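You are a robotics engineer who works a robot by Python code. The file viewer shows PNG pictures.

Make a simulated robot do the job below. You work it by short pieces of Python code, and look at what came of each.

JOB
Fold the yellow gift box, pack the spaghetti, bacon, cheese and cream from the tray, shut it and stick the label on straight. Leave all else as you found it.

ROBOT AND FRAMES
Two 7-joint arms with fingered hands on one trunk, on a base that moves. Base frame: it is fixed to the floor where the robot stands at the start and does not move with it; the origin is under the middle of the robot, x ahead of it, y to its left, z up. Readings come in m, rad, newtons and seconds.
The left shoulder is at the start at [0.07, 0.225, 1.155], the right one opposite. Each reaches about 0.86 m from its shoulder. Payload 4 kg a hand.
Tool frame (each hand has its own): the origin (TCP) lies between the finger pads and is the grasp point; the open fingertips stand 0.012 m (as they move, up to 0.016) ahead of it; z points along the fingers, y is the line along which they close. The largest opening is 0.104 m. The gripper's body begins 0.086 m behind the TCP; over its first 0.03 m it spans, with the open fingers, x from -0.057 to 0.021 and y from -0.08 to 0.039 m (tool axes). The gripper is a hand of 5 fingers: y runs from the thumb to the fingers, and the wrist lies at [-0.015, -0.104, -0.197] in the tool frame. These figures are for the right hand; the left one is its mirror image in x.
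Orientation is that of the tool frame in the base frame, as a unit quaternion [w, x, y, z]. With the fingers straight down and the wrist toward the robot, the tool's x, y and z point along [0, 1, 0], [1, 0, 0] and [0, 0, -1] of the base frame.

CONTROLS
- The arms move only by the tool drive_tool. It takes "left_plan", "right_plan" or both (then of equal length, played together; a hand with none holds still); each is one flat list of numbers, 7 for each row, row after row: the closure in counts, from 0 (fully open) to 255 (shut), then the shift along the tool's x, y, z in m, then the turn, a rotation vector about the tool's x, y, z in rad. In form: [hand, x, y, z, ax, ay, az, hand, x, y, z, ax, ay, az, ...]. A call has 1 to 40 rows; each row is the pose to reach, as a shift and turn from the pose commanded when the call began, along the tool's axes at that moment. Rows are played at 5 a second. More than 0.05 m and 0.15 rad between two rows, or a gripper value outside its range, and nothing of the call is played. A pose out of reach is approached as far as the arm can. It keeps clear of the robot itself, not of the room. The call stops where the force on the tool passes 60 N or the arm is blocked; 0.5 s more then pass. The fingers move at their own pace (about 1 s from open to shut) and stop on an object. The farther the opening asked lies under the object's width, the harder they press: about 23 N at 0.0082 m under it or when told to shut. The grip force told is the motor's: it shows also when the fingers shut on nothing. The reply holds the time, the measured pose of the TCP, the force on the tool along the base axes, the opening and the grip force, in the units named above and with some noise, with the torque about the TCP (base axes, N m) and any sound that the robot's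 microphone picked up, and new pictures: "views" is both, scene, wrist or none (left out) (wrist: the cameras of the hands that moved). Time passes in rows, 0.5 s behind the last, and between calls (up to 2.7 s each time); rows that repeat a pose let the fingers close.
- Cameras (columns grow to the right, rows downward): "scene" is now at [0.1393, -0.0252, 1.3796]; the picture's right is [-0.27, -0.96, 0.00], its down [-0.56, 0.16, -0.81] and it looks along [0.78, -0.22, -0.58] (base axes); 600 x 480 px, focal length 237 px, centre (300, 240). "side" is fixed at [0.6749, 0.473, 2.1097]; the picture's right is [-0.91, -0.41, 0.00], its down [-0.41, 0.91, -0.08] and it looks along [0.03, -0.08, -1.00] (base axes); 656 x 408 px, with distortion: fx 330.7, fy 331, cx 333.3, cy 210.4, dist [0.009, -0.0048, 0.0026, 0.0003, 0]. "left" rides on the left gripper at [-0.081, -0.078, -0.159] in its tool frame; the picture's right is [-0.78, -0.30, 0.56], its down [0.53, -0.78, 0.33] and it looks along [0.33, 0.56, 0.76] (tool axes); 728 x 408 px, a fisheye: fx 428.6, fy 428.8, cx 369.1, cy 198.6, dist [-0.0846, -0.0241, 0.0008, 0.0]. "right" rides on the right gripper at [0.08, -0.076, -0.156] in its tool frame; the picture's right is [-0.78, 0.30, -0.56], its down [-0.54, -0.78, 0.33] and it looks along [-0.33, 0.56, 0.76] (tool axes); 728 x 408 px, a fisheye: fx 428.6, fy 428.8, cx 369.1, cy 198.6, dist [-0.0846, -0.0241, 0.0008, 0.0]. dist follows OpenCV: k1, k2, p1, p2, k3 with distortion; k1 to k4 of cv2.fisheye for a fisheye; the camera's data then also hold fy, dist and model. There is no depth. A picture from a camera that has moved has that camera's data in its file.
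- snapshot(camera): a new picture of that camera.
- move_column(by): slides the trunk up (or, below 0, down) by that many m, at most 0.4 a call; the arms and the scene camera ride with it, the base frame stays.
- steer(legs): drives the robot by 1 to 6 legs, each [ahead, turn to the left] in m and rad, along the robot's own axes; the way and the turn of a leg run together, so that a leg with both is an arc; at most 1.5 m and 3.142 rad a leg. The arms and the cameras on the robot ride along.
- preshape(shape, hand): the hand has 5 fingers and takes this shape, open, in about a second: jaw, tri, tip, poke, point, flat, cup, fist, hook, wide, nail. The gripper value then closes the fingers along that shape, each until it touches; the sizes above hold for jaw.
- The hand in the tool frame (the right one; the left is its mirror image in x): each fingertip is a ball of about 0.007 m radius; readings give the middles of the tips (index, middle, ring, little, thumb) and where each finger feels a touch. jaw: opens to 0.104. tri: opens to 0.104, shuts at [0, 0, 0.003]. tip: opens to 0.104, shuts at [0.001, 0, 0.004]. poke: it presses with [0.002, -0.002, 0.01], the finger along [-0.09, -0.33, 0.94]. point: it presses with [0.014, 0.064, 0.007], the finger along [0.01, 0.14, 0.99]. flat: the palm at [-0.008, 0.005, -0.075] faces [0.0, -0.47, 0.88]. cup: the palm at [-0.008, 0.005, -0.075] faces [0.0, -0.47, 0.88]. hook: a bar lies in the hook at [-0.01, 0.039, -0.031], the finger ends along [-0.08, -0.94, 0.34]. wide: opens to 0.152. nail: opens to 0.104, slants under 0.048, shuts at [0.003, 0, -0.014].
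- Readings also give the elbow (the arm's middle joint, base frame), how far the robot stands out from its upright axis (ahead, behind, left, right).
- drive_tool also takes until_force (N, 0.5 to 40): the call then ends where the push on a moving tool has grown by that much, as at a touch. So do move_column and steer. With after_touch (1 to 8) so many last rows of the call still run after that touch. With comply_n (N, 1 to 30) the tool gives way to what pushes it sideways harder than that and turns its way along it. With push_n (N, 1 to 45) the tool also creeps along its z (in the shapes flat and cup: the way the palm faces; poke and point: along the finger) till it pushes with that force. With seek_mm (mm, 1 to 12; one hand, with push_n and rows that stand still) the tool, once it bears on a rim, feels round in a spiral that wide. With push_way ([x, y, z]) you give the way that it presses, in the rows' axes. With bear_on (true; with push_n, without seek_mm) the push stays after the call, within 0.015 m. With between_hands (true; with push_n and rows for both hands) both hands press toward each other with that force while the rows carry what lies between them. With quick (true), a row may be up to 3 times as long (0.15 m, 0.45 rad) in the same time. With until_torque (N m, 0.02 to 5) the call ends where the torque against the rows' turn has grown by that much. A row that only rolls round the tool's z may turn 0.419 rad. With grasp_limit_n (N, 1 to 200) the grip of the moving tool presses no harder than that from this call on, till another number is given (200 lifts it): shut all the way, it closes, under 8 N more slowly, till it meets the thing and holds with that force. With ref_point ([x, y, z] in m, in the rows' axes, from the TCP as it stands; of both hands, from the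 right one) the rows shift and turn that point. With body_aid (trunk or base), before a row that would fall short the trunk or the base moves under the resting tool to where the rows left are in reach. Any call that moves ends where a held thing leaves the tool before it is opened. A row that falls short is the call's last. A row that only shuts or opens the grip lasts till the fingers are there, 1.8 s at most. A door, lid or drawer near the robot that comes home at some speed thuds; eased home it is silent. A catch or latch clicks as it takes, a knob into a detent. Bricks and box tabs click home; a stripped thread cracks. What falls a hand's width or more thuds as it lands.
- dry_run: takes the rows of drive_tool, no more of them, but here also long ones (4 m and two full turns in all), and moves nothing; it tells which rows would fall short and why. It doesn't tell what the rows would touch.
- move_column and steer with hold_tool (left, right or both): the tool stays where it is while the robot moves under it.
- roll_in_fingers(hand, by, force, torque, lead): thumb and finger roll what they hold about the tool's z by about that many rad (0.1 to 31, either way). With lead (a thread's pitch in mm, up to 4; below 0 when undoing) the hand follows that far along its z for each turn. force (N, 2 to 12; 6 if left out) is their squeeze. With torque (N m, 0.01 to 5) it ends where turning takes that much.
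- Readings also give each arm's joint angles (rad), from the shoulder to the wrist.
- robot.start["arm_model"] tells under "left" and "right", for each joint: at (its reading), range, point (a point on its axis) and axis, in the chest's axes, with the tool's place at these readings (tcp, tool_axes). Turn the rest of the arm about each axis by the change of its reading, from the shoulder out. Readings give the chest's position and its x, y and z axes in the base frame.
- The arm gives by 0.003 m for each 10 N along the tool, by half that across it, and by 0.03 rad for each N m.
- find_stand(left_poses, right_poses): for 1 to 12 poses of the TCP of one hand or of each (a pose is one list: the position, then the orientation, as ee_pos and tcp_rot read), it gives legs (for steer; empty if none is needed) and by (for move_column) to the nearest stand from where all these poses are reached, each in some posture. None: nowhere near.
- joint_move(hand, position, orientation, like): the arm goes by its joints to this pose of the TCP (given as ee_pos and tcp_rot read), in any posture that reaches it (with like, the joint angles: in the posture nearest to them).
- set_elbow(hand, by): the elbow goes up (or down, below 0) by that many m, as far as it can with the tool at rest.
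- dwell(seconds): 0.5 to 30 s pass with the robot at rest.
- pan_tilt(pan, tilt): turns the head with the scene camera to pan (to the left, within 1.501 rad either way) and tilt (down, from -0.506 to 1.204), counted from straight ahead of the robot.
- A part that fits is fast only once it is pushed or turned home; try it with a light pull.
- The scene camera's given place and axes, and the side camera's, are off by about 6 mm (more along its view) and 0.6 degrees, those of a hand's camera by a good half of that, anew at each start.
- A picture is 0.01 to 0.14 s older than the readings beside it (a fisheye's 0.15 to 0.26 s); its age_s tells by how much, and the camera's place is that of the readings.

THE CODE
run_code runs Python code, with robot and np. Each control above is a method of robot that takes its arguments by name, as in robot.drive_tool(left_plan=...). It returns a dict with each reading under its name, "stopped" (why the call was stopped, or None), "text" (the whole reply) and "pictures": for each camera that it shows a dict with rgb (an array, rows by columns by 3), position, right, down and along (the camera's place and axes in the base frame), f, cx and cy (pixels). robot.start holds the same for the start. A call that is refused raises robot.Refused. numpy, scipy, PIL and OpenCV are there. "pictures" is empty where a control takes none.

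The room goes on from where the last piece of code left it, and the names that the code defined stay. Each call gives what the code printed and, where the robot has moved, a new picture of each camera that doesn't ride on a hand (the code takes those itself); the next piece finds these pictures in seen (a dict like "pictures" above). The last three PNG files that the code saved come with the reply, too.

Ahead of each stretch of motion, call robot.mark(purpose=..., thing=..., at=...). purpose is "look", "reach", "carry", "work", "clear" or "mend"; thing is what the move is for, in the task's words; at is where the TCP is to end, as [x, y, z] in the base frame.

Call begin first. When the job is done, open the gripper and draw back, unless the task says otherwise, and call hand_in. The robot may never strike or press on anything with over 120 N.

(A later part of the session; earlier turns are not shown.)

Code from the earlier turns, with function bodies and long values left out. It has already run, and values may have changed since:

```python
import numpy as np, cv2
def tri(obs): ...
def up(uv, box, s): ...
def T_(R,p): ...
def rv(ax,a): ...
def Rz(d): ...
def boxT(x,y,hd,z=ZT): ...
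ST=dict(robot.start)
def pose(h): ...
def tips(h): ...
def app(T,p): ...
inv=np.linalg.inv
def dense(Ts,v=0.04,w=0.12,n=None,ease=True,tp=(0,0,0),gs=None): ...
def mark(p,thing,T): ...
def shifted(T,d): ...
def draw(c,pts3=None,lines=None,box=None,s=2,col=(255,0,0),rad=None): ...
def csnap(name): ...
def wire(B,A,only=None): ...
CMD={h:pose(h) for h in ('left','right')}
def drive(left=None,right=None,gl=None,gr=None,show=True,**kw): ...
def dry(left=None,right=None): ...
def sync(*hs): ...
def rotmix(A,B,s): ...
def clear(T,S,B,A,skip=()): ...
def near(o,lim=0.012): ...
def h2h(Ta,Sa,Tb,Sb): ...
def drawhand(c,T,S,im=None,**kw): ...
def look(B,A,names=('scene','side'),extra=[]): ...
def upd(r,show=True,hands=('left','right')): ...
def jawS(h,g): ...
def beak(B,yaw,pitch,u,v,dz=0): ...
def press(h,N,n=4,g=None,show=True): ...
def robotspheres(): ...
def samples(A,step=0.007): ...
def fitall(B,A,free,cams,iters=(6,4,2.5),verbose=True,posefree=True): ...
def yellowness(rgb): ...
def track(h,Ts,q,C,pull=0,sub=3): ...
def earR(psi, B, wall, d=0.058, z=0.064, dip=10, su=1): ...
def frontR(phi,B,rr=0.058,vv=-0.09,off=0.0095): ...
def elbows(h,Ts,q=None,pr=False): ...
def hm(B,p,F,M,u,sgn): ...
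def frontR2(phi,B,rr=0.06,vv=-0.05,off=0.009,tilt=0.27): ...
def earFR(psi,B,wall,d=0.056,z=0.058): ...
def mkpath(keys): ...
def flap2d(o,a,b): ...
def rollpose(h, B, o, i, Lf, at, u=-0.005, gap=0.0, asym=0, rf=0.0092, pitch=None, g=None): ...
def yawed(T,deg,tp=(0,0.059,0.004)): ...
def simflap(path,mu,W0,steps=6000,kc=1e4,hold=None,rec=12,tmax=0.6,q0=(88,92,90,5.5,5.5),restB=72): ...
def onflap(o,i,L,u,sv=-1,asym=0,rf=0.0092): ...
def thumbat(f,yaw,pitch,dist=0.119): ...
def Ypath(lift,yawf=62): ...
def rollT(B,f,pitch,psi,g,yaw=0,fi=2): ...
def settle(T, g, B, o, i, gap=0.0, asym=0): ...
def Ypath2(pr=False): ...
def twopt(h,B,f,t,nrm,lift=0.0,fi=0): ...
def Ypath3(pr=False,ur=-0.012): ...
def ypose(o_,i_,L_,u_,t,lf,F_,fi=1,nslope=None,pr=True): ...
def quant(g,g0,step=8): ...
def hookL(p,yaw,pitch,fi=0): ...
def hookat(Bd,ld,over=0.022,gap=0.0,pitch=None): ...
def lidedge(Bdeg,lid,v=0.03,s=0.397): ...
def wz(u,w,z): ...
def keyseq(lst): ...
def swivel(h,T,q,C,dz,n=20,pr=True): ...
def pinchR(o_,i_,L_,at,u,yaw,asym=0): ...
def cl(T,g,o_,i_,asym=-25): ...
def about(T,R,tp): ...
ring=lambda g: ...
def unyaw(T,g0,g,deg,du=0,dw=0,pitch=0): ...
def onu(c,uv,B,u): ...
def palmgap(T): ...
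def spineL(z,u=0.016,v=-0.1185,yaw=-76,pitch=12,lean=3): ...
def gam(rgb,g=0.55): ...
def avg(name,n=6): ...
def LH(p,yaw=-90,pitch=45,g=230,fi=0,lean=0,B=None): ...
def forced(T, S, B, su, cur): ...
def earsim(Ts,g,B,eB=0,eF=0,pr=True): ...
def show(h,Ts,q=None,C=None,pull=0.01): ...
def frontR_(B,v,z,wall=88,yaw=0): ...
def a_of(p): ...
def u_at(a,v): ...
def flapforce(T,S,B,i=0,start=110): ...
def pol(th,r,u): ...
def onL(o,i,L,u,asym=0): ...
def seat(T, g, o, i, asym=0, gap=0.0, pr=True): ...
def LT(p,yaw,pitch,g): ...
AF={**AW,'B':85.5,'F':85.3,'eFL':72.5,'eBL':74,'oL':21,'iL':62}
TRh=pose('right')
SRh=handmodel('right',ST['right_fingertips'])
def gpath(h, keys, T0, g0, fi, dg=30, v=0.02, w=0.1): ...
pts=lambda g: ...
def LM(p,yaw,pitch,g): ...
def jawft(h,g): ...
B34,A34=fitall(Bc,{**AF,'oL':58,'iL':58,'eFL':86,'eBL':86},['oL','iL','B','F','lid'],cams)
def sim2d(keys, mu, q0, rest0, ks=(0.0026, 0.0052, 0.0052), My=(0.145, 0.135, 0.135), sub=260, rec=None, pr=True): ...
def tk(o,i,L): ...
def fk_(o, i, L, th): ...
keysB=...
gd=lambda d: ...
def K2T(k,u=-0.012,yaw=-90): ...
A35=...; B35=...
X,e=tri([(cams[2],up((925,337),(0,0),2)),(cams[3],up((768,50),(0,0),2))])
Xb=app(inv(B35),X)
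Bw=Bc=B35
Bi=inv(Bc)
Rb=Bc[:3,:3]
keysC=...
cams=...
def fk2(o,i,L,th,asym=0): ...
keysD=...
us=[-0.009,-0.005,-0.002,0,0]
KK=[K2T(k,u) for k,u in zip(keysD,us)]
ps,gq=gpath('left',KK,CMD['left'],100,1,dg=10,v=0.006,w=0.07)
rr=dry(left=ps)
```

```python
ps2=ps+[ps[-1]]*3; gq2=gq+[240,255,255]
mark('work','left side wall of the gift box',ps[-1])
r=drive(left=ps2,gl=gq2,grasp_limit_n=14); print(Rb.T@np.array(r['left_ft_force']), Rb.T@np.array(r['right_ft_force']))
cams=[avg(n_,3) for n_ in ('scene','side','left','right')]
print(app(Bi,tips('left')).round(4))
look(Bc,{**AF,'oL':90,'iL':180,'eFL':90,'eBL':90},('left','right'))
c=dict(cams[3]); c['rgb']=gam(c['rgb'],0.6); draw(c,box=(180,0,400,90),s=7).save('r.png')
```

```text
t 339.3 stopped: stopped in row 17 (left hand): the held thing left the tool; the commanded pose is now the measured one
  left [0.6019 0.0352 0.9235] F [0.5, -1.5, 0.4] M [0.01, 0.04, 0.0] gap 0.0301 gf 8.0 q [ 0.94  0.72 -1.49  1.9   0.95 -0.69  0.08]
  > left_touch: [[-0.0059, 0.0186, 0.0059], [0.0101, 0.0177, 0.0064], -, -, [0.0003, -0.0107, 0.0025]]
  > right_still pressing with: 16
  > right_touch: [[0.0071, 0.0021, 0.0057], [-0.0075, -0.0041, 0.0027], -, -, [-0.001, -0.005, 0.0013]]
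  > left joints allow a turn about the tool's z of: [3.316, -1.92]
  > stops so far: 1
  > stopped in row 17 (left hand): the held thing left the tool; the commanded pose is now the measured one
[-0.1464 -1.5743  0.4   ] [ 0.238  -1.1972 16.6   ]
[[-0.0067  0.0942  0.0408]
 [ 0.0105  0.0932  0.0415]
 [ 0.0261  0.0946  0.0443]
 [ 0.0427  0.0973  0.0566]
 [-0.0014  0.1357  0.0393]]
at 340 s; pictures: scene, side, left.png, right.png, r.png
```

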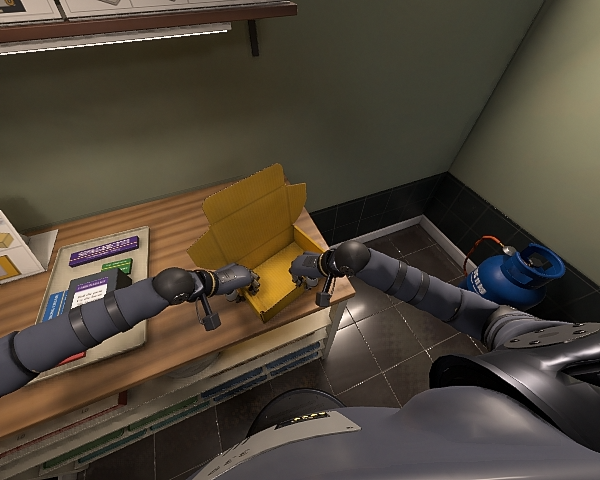

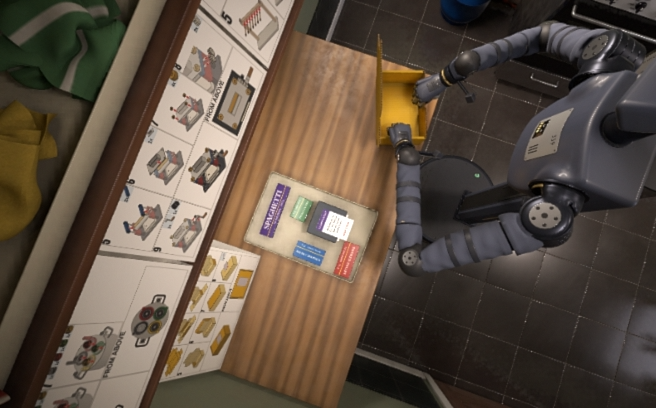

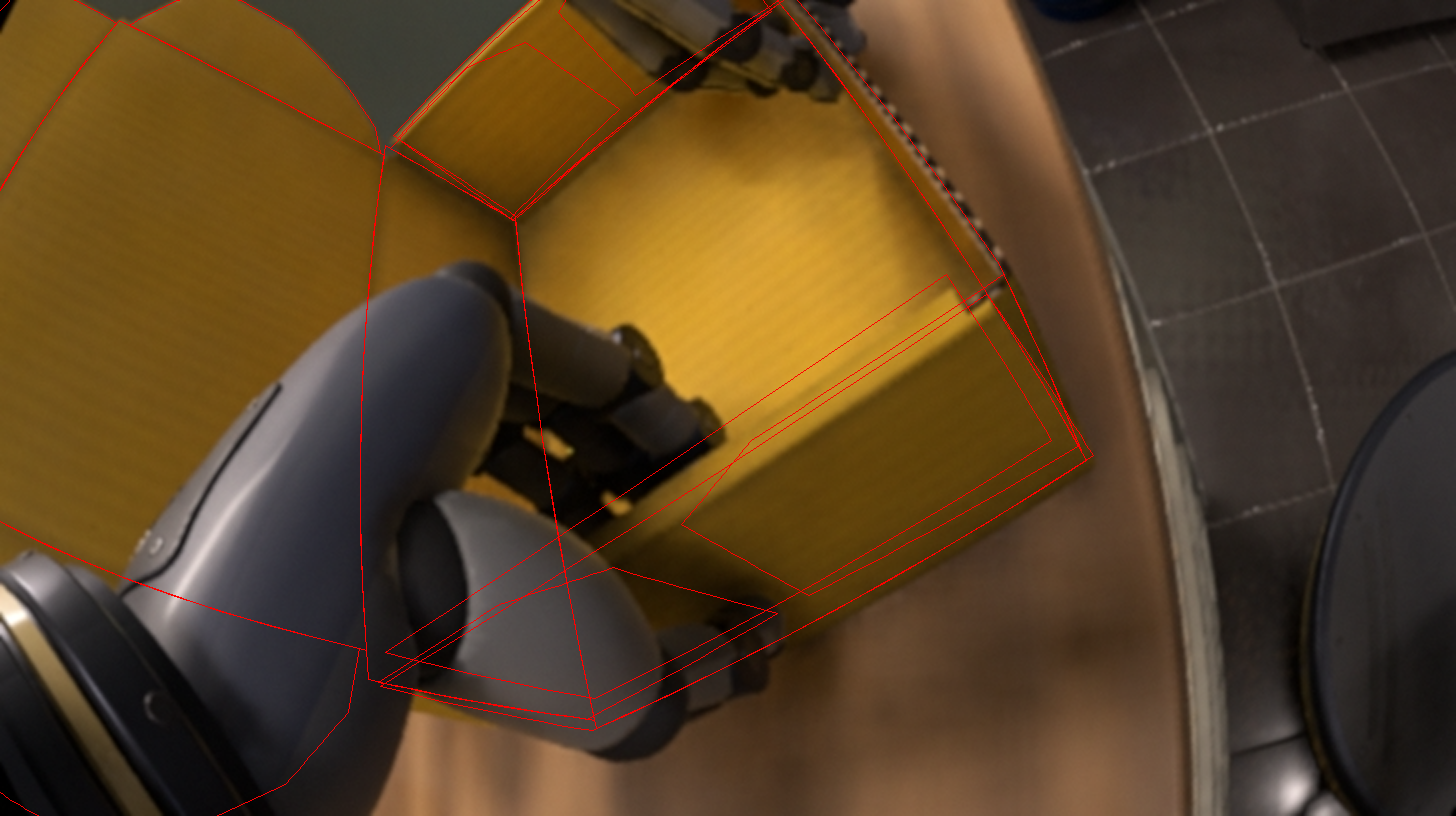

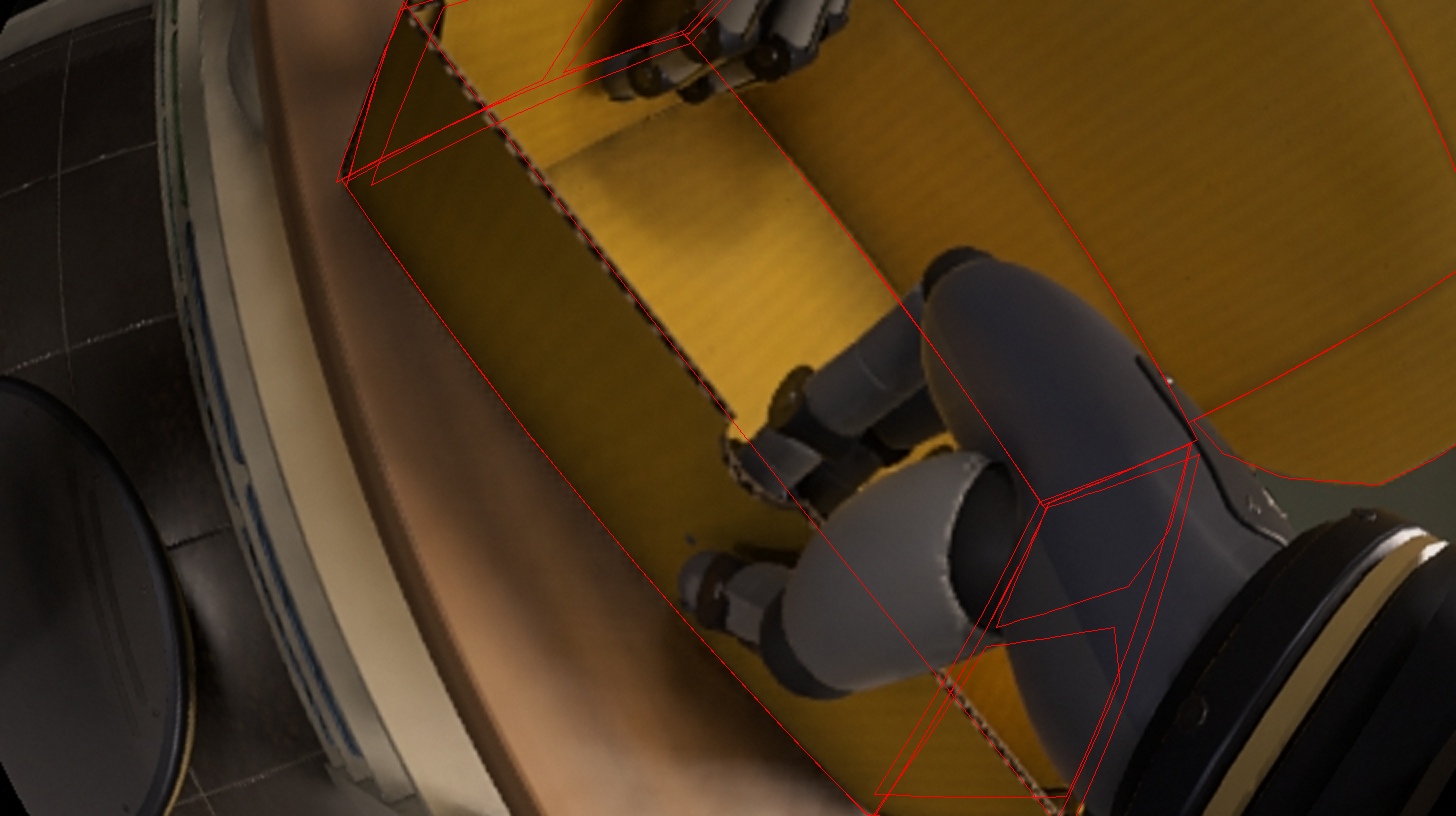

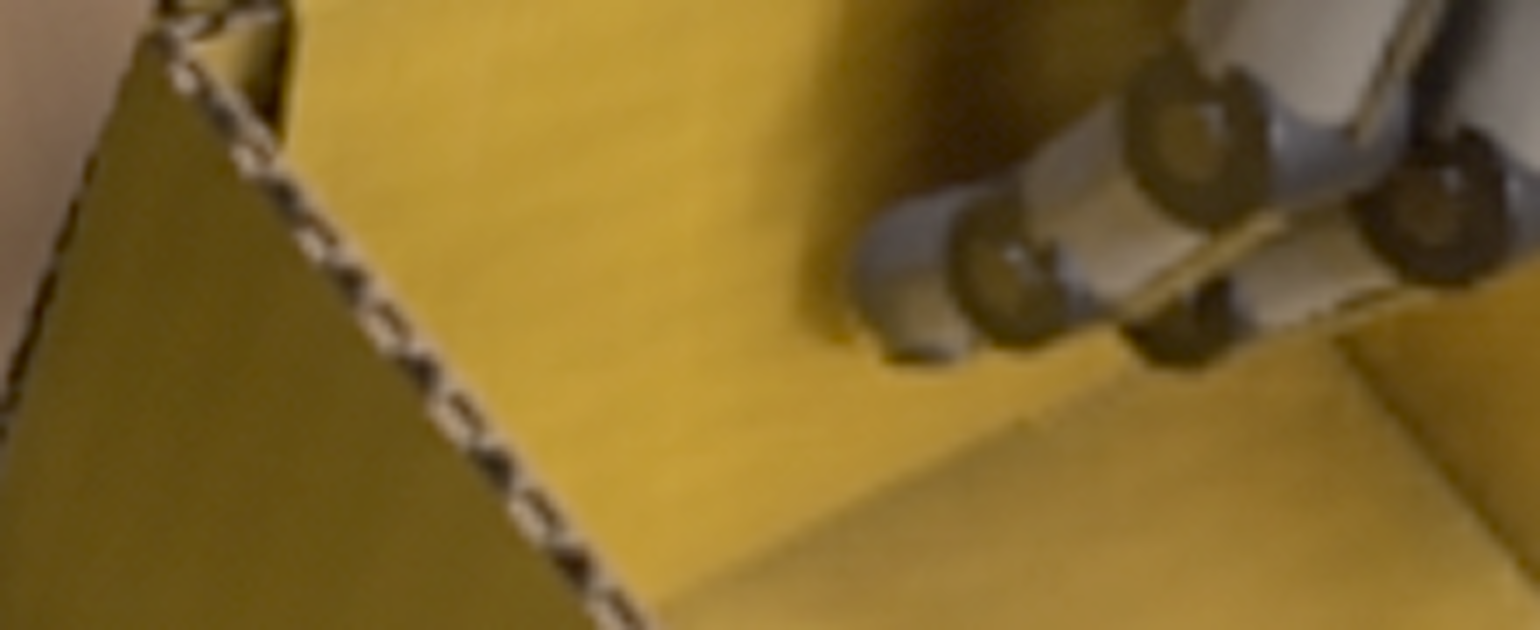

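```python
cr_=avg('right',4); cl_=avg('left',4)
c=dict(cr_); c['rgb']=gam(c['rgb'],0.6)
draw(c,lines=sum([wire(Bc,{**AF,'oL':88,'iL':i_},only=['iL']) for i_ in (152,162,172)],[]),box=(180,0,400,110),s=7).save('r.png')
c=dict(cl_); c['rgb']=gam(c['rgb'],0.7); draw(c,box=(280,110,560,380),s=4).save('l.png')
```

```text
at 340 s; pictures: r.png, l.png
```

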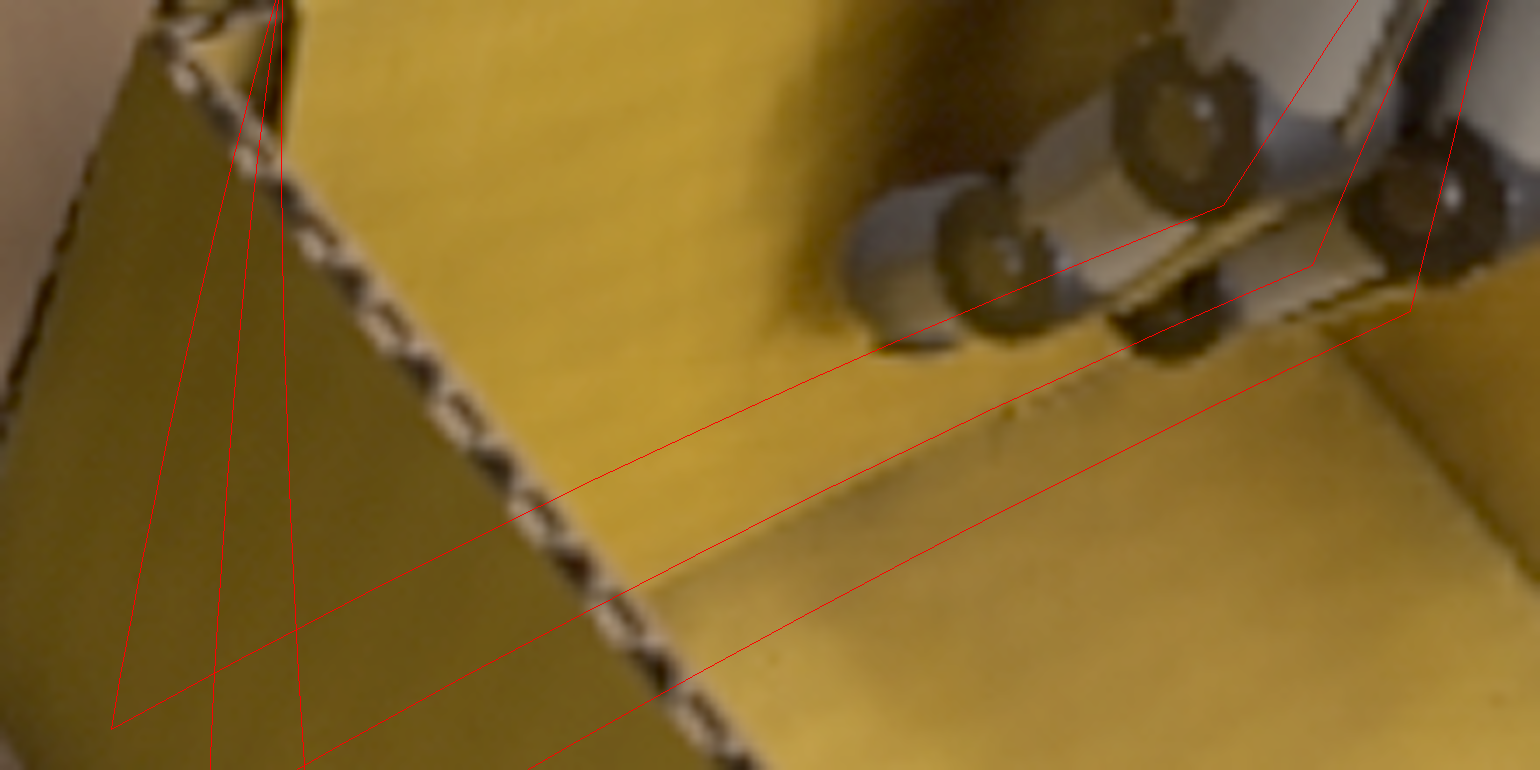

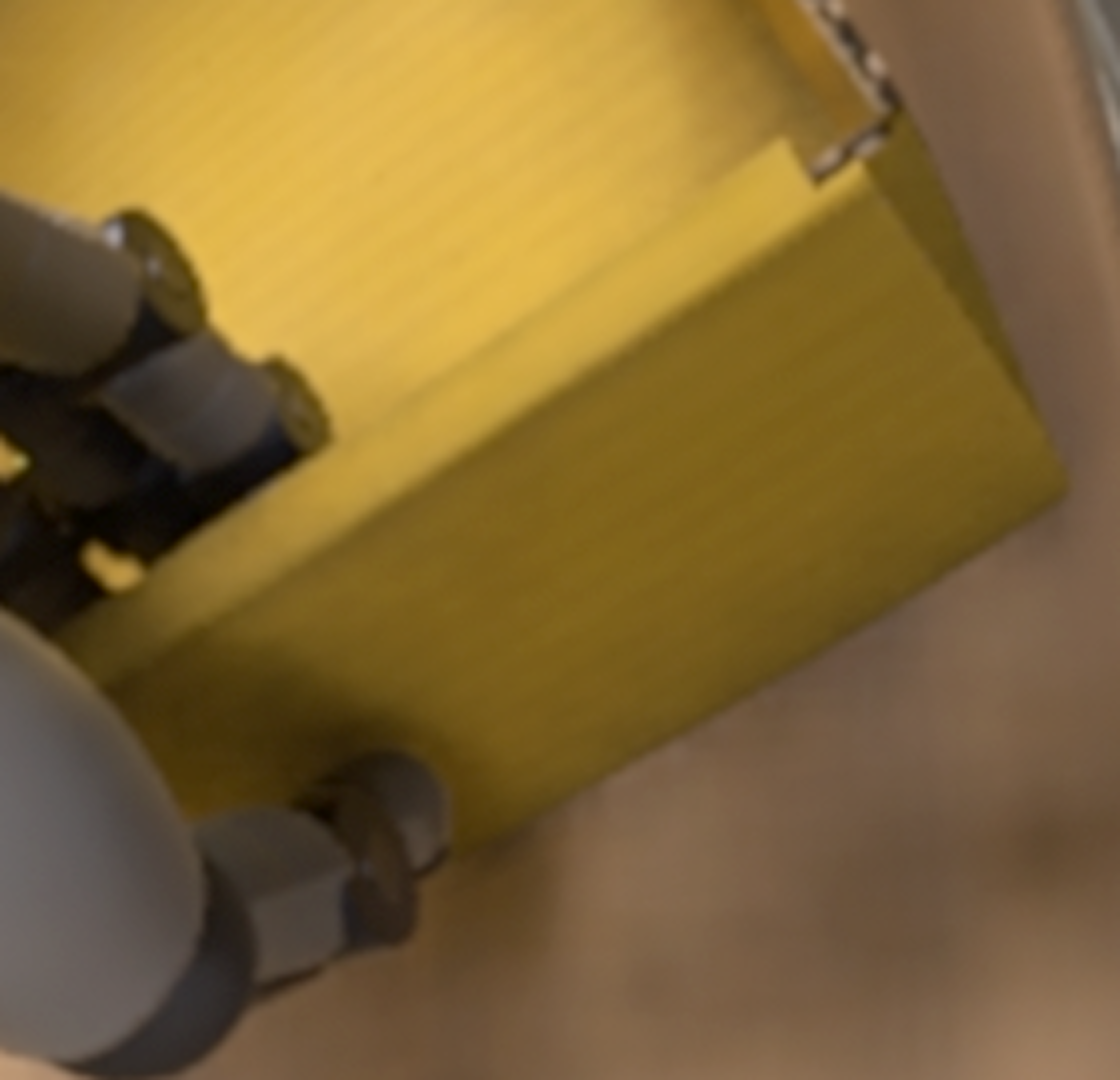

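```python
sync('left'); C0=CMD['left']; ub=Rb[:,0]; thumbp=np.array(ST['left_fingertips'])[4]
print('TCP',app(Bi,C0[:3,3]).round(4), np.array(ST['left_fingertips']).round(4).tolist())
dv=0.1215-app(Bi,C0[:3,3])[1]
pr_=[shifted(about(C0,rv(ub,np.radians(-a)),thumbp),Rb@[0,dv*s_,0]) for a,s_ in ((0,0),(1.5,0.1),(3,0.3),(4.5,0.55),(6,0.8),(7,1),(7,1),(7,1))]
mark('work','left side wall of the gift box',pr_[-1])
r=drive(left=pr_,gl=255,grasp_limit_n=22); print(Rb.T@np.array(r['left_ft_force']), Rb.T@np.array(r['right_ft_force']))
print(app(Bi,tips('left')).round(4))
cr_=avg('right',3); cl_=avg('left',3)
c=dict(cr_); c['rgb']=gam(c['rgb'],0.6)
draw(c,lines=sum([wire(Bc,{**AF,'oL':88,'iL':i_},only=['iL']) for i_ in (162,172,182)],[]),box=(180,0,400,110),s=7).save('r.png')
c=dict(cl_); c['rgb']=gam(c['rgb'],0.7); draw(c,box=(280,110,580,380),s=4).save('l.png')
```

```text
TCP [-0.0009  0.1176  0.043 ] [[-0.0059, 0.0231, 0.004], [0.0113, 0.0242, 0.0035], [0.0269, 0.0231, 0.0006], [0.0436, 0.0214, -0.0118], [-0.0005, -0.0183, 0.0023]]
t 341.9 stopped: None
  left [0.5992 0.041  0.9233] F [-2.8, 1.0, -2.1] M [0.07, 0.01, -0.14] gap 0.0161 gf 21.4 q [ 0.88  0.79 -1.48  1.92  0.95 -0.52  0.02]
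  > left_mean force: [-2.95, 0.29, -2.33]
  > left_touch: [[-0.0046, 0.0106, 0.0035], [0.0104, 0.011, 0.003], [0.0266, 0.0107, -0.0013], [0.043, 0.0112, -0.0126], [0.0003, -0.0049, 0.0021]]
  > right_mean force: [0.91, -1.52, 15.67]
  > right_still pressing with: 16
  > right_touch: [[0.0065, 0.0017, 0.0044], [-0.0079, -0.0053, 0.0029], -, -, [-0.0014, -0.0052, 0.0022]]
  > left joints allow a turn about the tool's z of: [0.175, -2.269]
  > stops so far: 1
  err left [-0.0009  0.0017 -0.0024] 0.008
[-2.1602  2.0429 -2.1   ] [ 0.6884 -2.1601 15.6   ]
[[-0.0052  0.1083  0.0423]
 [ 0.0104  0.1074  0.0418]
 [ 0.0267  0.108   0.0462]
 [ 0.0414  0.1113  0.0582]
 [-0.0011  0.1337  0.0402]]
at 342 s; pictures: scene, side, r.png, l.png
```

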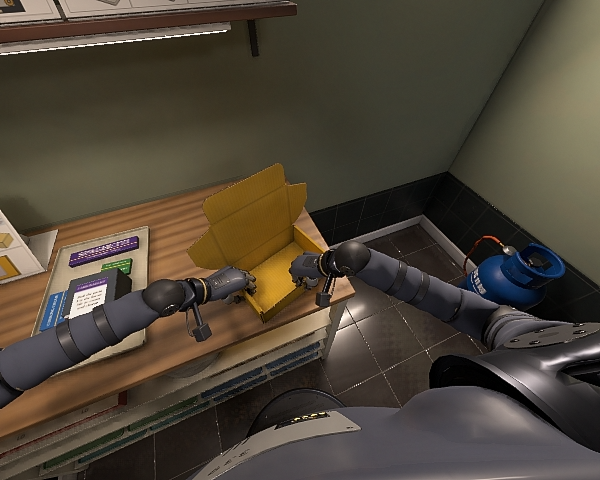

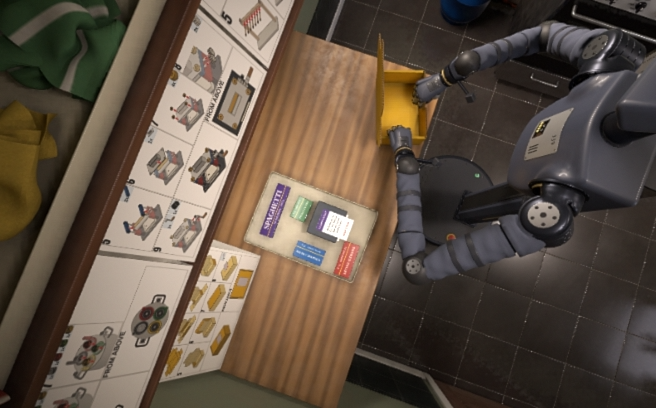

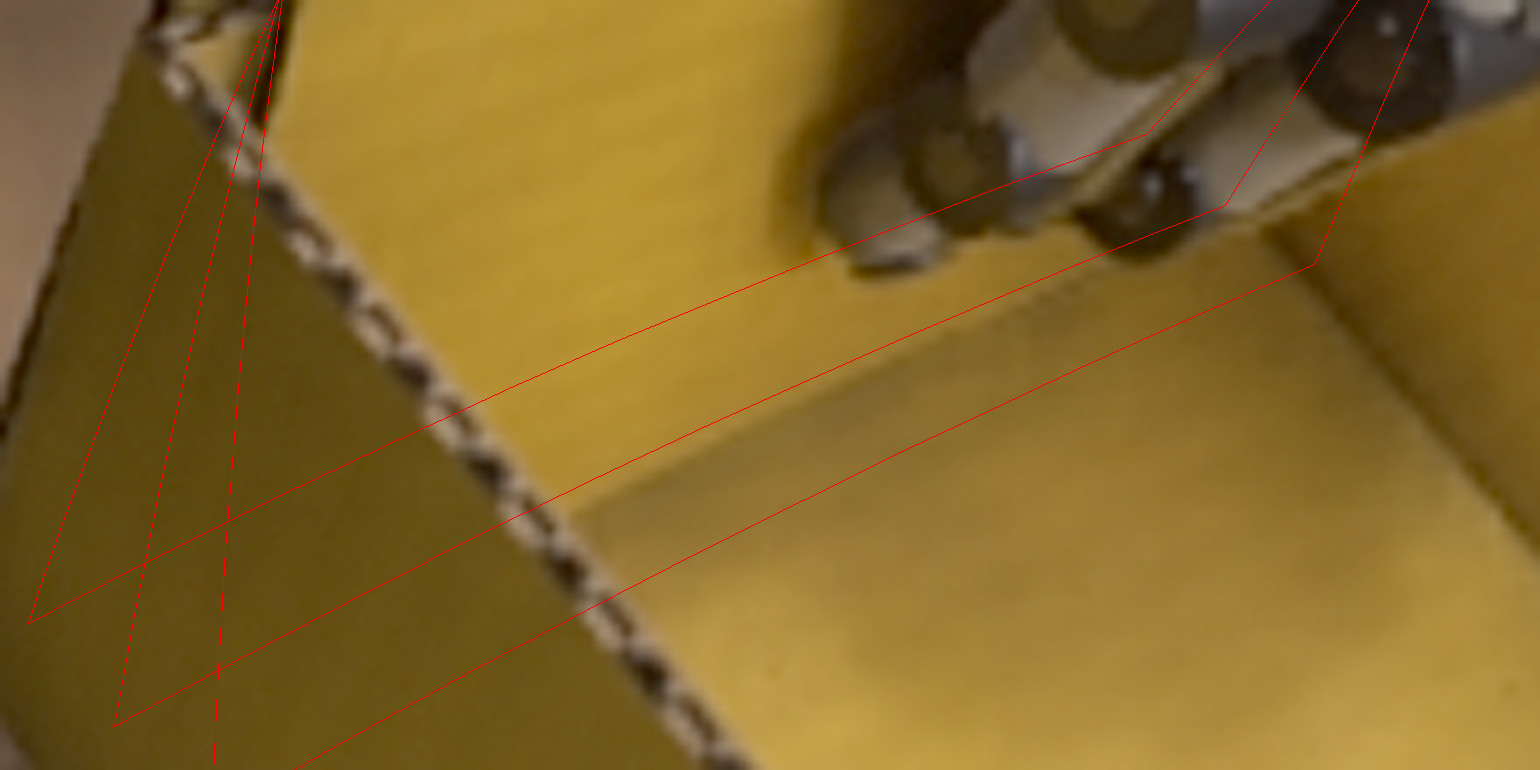

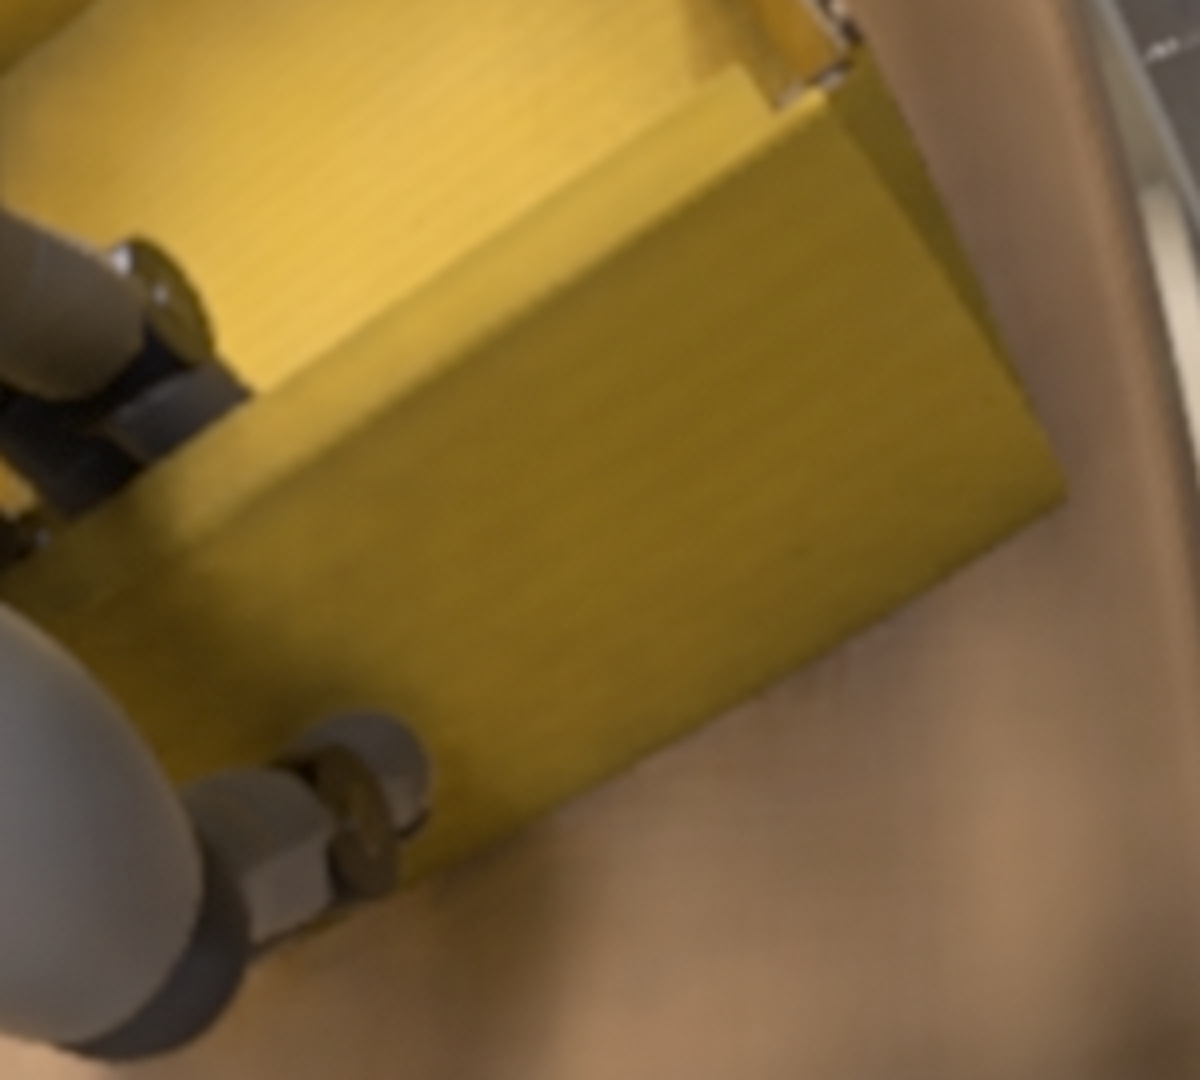

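```python
C0=CMD['left']; thumbp=np.array(ST['left_fingertips'])[4]
pr_=[shifted(about(C0,rv(ub,np.radians(-a)),thumbp),Rb@[0,0.0015*s_,0]) for a,s_ in ((2,0.3),(4,0.6),(6,0.9),(7,1),(7,1),(7,1))]
r=drive(left=pr_,gl=255,grasp_limit_n=200); print(Rb.T@np.array(r['left_ft_force']), Rb.T@np.array(r['right_ft_force']))
print(app(Bi,tips('left')).round(4))
cr_=avg('right',3); cl_=avg('left',3)
c=dict(cr_); c['rgb']=gam(c['rgb'],0.6)
draw(c,lines=sum([wire(Bc,{**AF,'oL':88,'iL':i_},only=['iL']) for i_ in (172,182)],[]),box=(180,0,400,110),s=7).save('r.png')
c=dict(cl_); c['rgb']=gam(c['rgb'],0.7); draw(c,box=(280,110,600,400),s=3).save('l.png')
```

```text
t 344.0 stopped: None
  left [0.5983 0.0419 0.9254] F [-3.2, 1.6, -3.8] M [0.2, 0.0, -0.27] gap 0.0111 gf 22.9 q [ 0.86  0.84 -1.5   1.92  1.   -0.34 -0.06]
  > left_mean force: [-2.61, 1.64, -2.67]
  > left_touch: [[-0.0059, 0.0067, 0.0016], [0.0116, 0.0063, 0.0011], [0.027, 0.0083, -0.0026], [0.0416, 0.0116, -0.0126], [0.0005, -0.0038, 0.0025]]
  > right_mean force: [0.96, -1.88, 15.41]
  > right_still pressing with: 16
  > right_touch: [[0.0074, 0.0011, 0.0045], [-0.0086, -0.0048, 0.0023], -, -, [-0.0006, -0.0064, 0.0021]]
  > left joints allow a turn about the tool's z of: [0.0, -2.269]
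  > stops so far: 1
  err left [-0.001   0.0009 -0.0014] 0.008
[-2.2847  2.7532 -3.8   ] [ 0.0513 -2.8631 15.4   ]
[[-0.0069  0.1141  0.0457]
 [ 0.0094  0.1124  0.0462]
 [ 0.0261  0.1119  0.0503]
 [ 0.0408  0.1131  0.0616]
 [-0.002   0.1325  0.0415]]
at 344 s; pictures: scene, side, r.png, l.png
```

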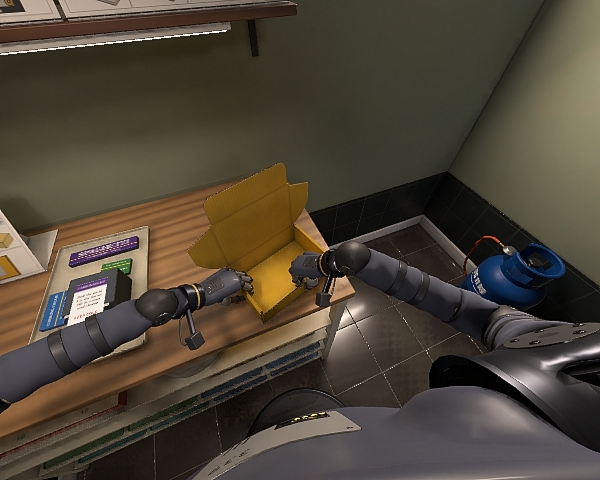

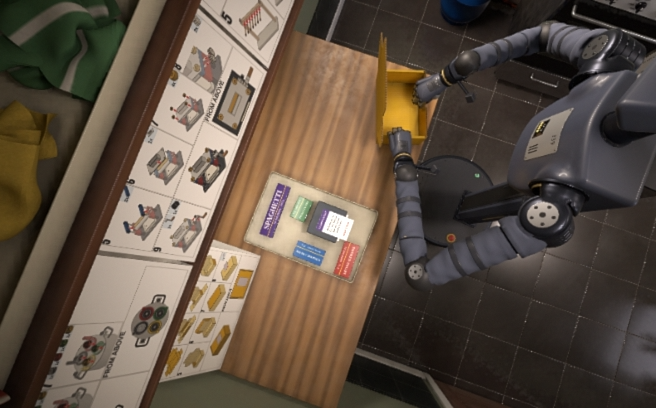

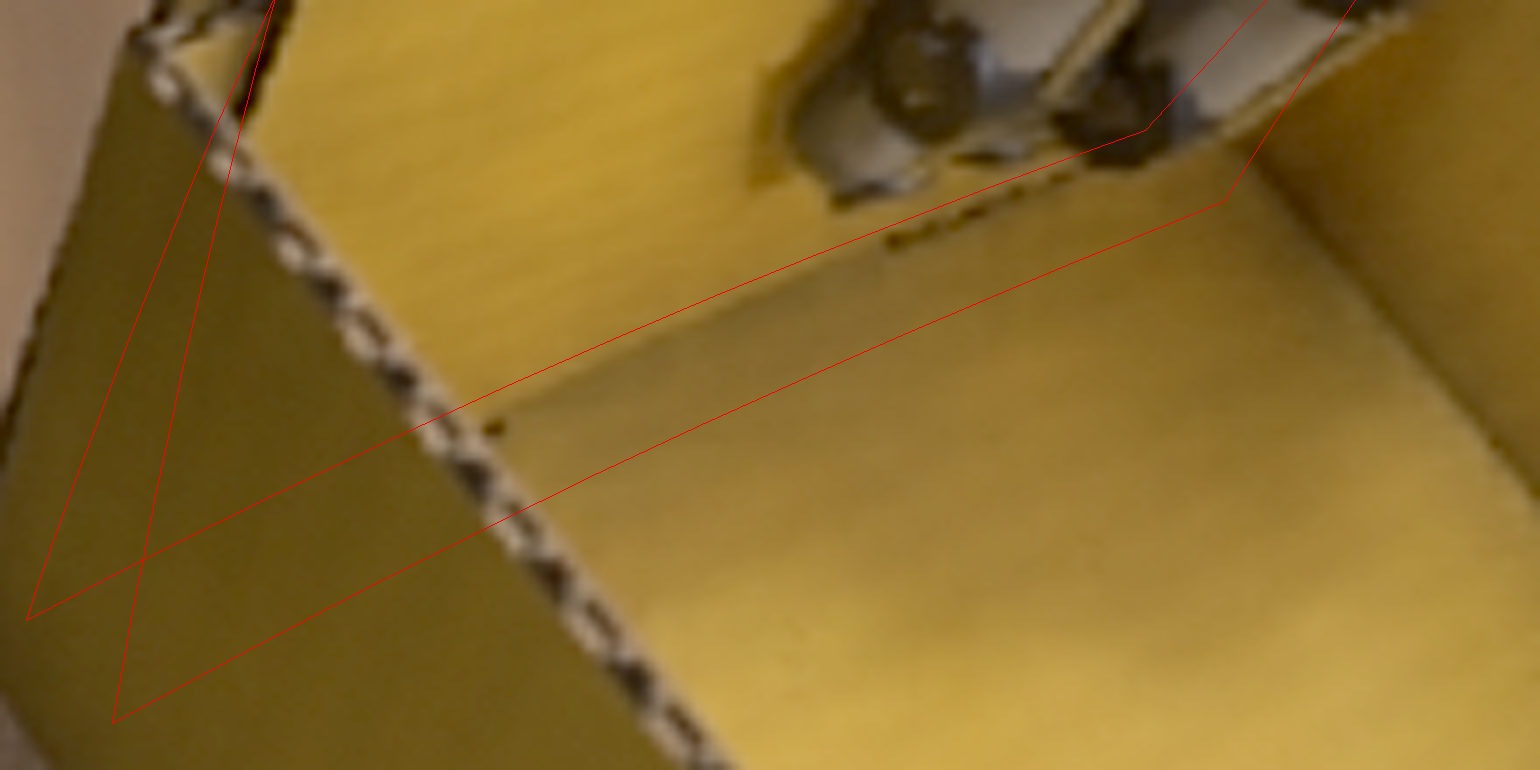

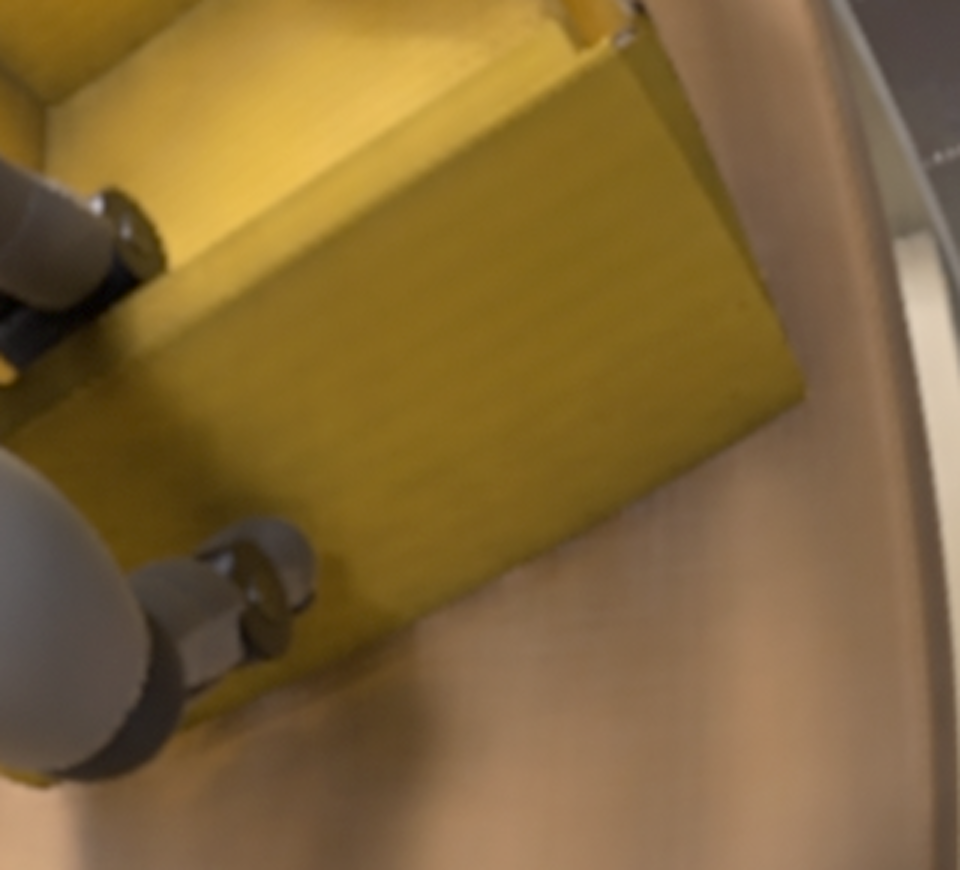

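```python
C0=CMD['left']; thumbp=np.array(ST['left_fingertips'])[4]
T1=about(C0,Rz(-7)@rv(ub,np.radians(15.5)),thumbp); T1=shifted(T1,Rb@[0.001,0.0,-0.014])
print(app(Bi,app(T1,np.array(ST['left_fingertips']))).round(4))
pr_=dense([C0,T1],n=7,tp=thumbp)
mark('work','left side wall of the gift box',T1)
r=drive(left=pr_,gl=255,grasp_limit_n=12); print(Rb.T@np.array(r['left_ft_force']), Rb.T@np.array(r['right_ft_force']))
print(app(Bi,tips('left')).round(4))
cams=[avg(n_,3) for n_ in ('scene','side','left','right')]; cr_=cams[3]; cl_=cams[2]
c=dict(cr_); c['rgb']=gam(c['rgb'],0.6)
draw(c,lines=sum([wire(Bc,{**AF,'oL':88,'iL':i_},only=['iL']) for i_ in (182,)],[]),box=(180,0,400,110),s=7).save('r.png')
c=dict(cl_); c['rgb']=gam(c['rgb'],0.7); draw(c,lines=wire(Bc,{**AF,'oL':89,'iL':180,'eFL':90,'eBL':90},only=['oL','iL','F']),box=(280,60,600,400),s=3).save('l.png')
```

```text
[[-0.0075  0.1131  0.0281]
 [ 0.0085  0.1095  0.0282]
 [ 0.025   0.106   0.032 ]
 [ 0.0393  0.1025  0.0433]
 [-0.0005  0.1313  0.0289]]
t 345.7 stopped: None
  left [0.6004 0.0426 0.9157] F [-3.5, 6.4, 11.7] M [-0.01, 0.02, 0.05] gap 0.0122 gf 12.2 q [ 1.02  0.72 -1.58  1.85  1.14 -0.63 -0.13]
  > left_touch: [[-0.0078, 0.0073, 0.0029], [0.0095, 0.0061, 0.0029], -, -, [0.0007, -0.003, 0.0007]]
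  > right_still pressing with: 16
  > right_touch: [[0.0072, 0.0002, 0.0041], [-0.0076, -0.0046, 0.0028], -, -, [-0.0017, -0.0044, 0.0011]]
  > left joints allow a turn about the tool's z of: [3.142, -2.094]
  > heard: click, click
  > stops so far: 1
  err left [0.0008 0.0022 0.0049] 0.019
[-0.6263  7.2676 11.7   ] [ 4.1154 -3.5586 15.6   ]
[[-0.0066  0.1137  0.0319]
 [ 0.0101  0.1111  0.0334]
 [ 0.0263  0.1101  0.0365]
 [ 0.0424  0.109   0.0477]
 [ 0.001   0.1329  0.0337]]
at 346 s; pictures: scene, side, r.png, l.png
```

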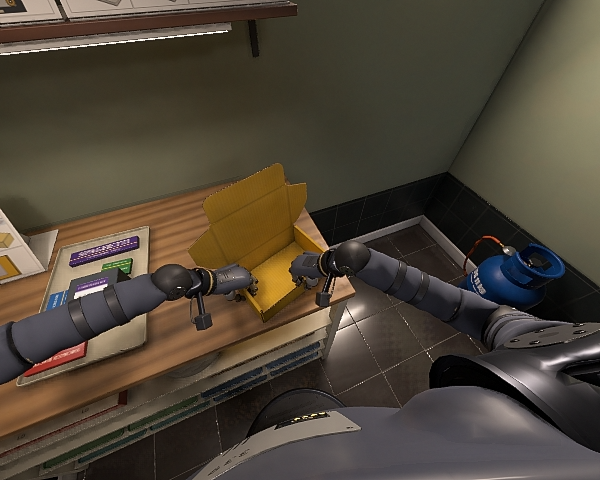

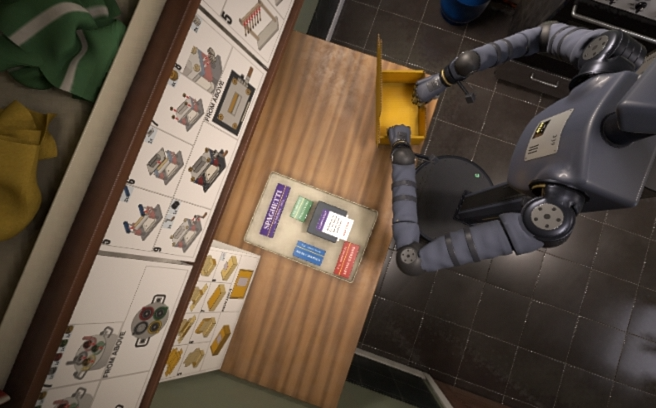

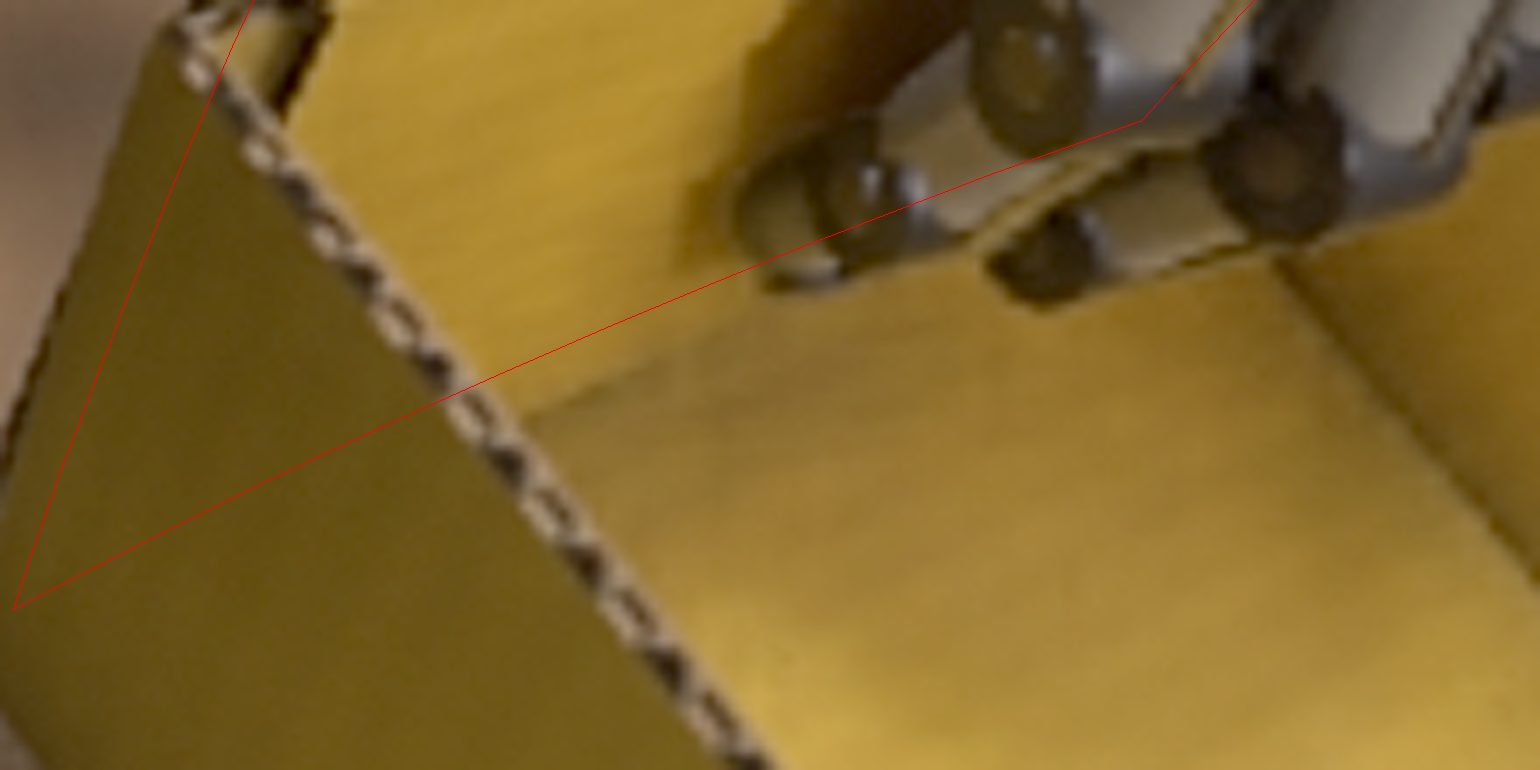

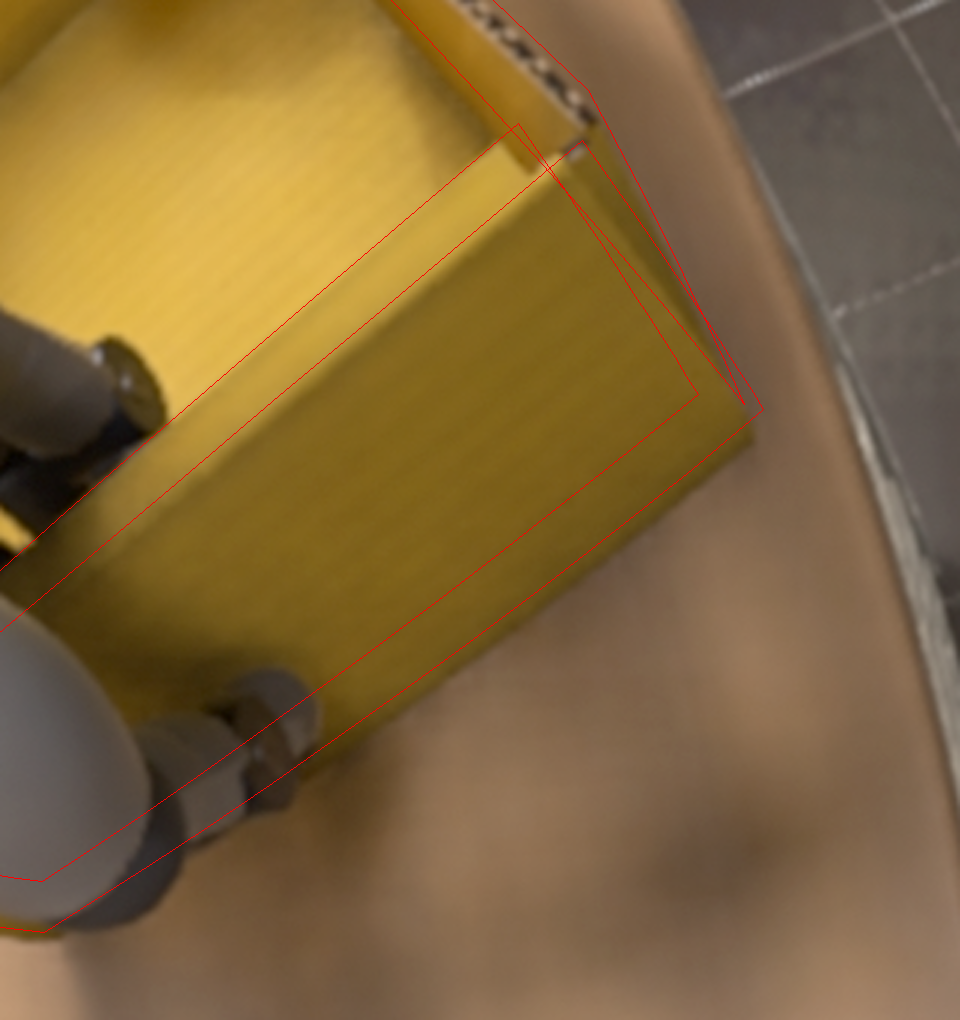

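```python
AD={'B':85.5,'F':86,'lid':-1,'tuck':3,'oR':89,'iR':180,'oL':89,'iL':180,'eFR':90,'eBR':90,'eFL':90,'eBL':90}
B37,A37=fitall(Bc,AD,['B','F','lid','tuck'],cams); Bc=B37; Bi=inv(Bc); Rb=Bc[:3,:3]
Bd=boxT(0.675,-0.005,5.0)
Lm,Rm=pose('left'),pose('right')
print('L cmd-meas',(CMD['left'][:3,3]-Lm[:3,3]).round(4))
HLr=Bi@Lm; HRr=Bi@Rm
# left: the command is known; right: it lies about 5 mm under the measured pose
CMD['right']=shifted(Rm,[0,0,-0.005])
Bs=dense([Bc,shifted(Bc,[0,0,0.002]),shifted(T_(rotmix(Bc[:3,:3],Bd[:3,:3],0.85),Bc[:3,3]*0.15+Bd[:3,3]*0.85),[0,0,0.002]),Bd],v=0.018,w=0.06)
Bs=[shifted(Bc,[0,0,0.0005])]+Bs
Ls=[b@HLr for b in Bs]; Rs=[b@HRr for b in Bs]; print(len(Bs))
rr=dry(left=Ls,right=Rs); elbows('left',Ls); elbows('right',Rs)
print(app(Ls[-1],[0.015,-0.104,-0.197]),app(Ls[-1],[-0.081,-0.078,-0.159]))
```

```text
fit [ 0.6507 -0.0714 23.8349] {'B': (88.1, 0.5), 'F': (87.4, 0.2), 'lid': (-5.7, 0.7), 'tuck': (7.8, 0.6)} n [83, 138, 113, 32] med 0.62
L cmd-meas [-0.0008 -0.0022 -0.0049]
9
dry: every row is in reach
left fingertips at the last pose, as now bent (base frame): [[0.658, 0.108, 0.903], [0.675, 0.107, 0.904], [0.691, 0.107, 0.907], [0.707, 0.107, 0.919], [0.664, 0.128, 0.904]]
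right fingertips at the last pose, as now bent (base frame): [[0.596, -0.023, 0.903], [0.599, -0.039, 0.904], [0.602, -0.056, 0.91], [0.614, -0.068, 0.92], [0.585, -0.034, 0.905]]
left elbow end [0.458 0.43  1.194] forearm-table [177, 178, 178, 177, 175, 173, 171, 169, 168] q [ 1.05  0.72 -1.48  1.46  1.88 -0.86 -1.17] m 0.98
right elbow end [ 0.319 -0.317  1.02 ] forearm-table [185, 186, 185, 182, 177, 171, 166, 163, 161] q [ 0.23  0.33 -0.78  2.02  0.14 -1.33  0.44] m 0.49
[0.6808 0.2363 1.0965] [0.5843 0.2105 1.0595]
at 346 s; pictures: scene, side
```

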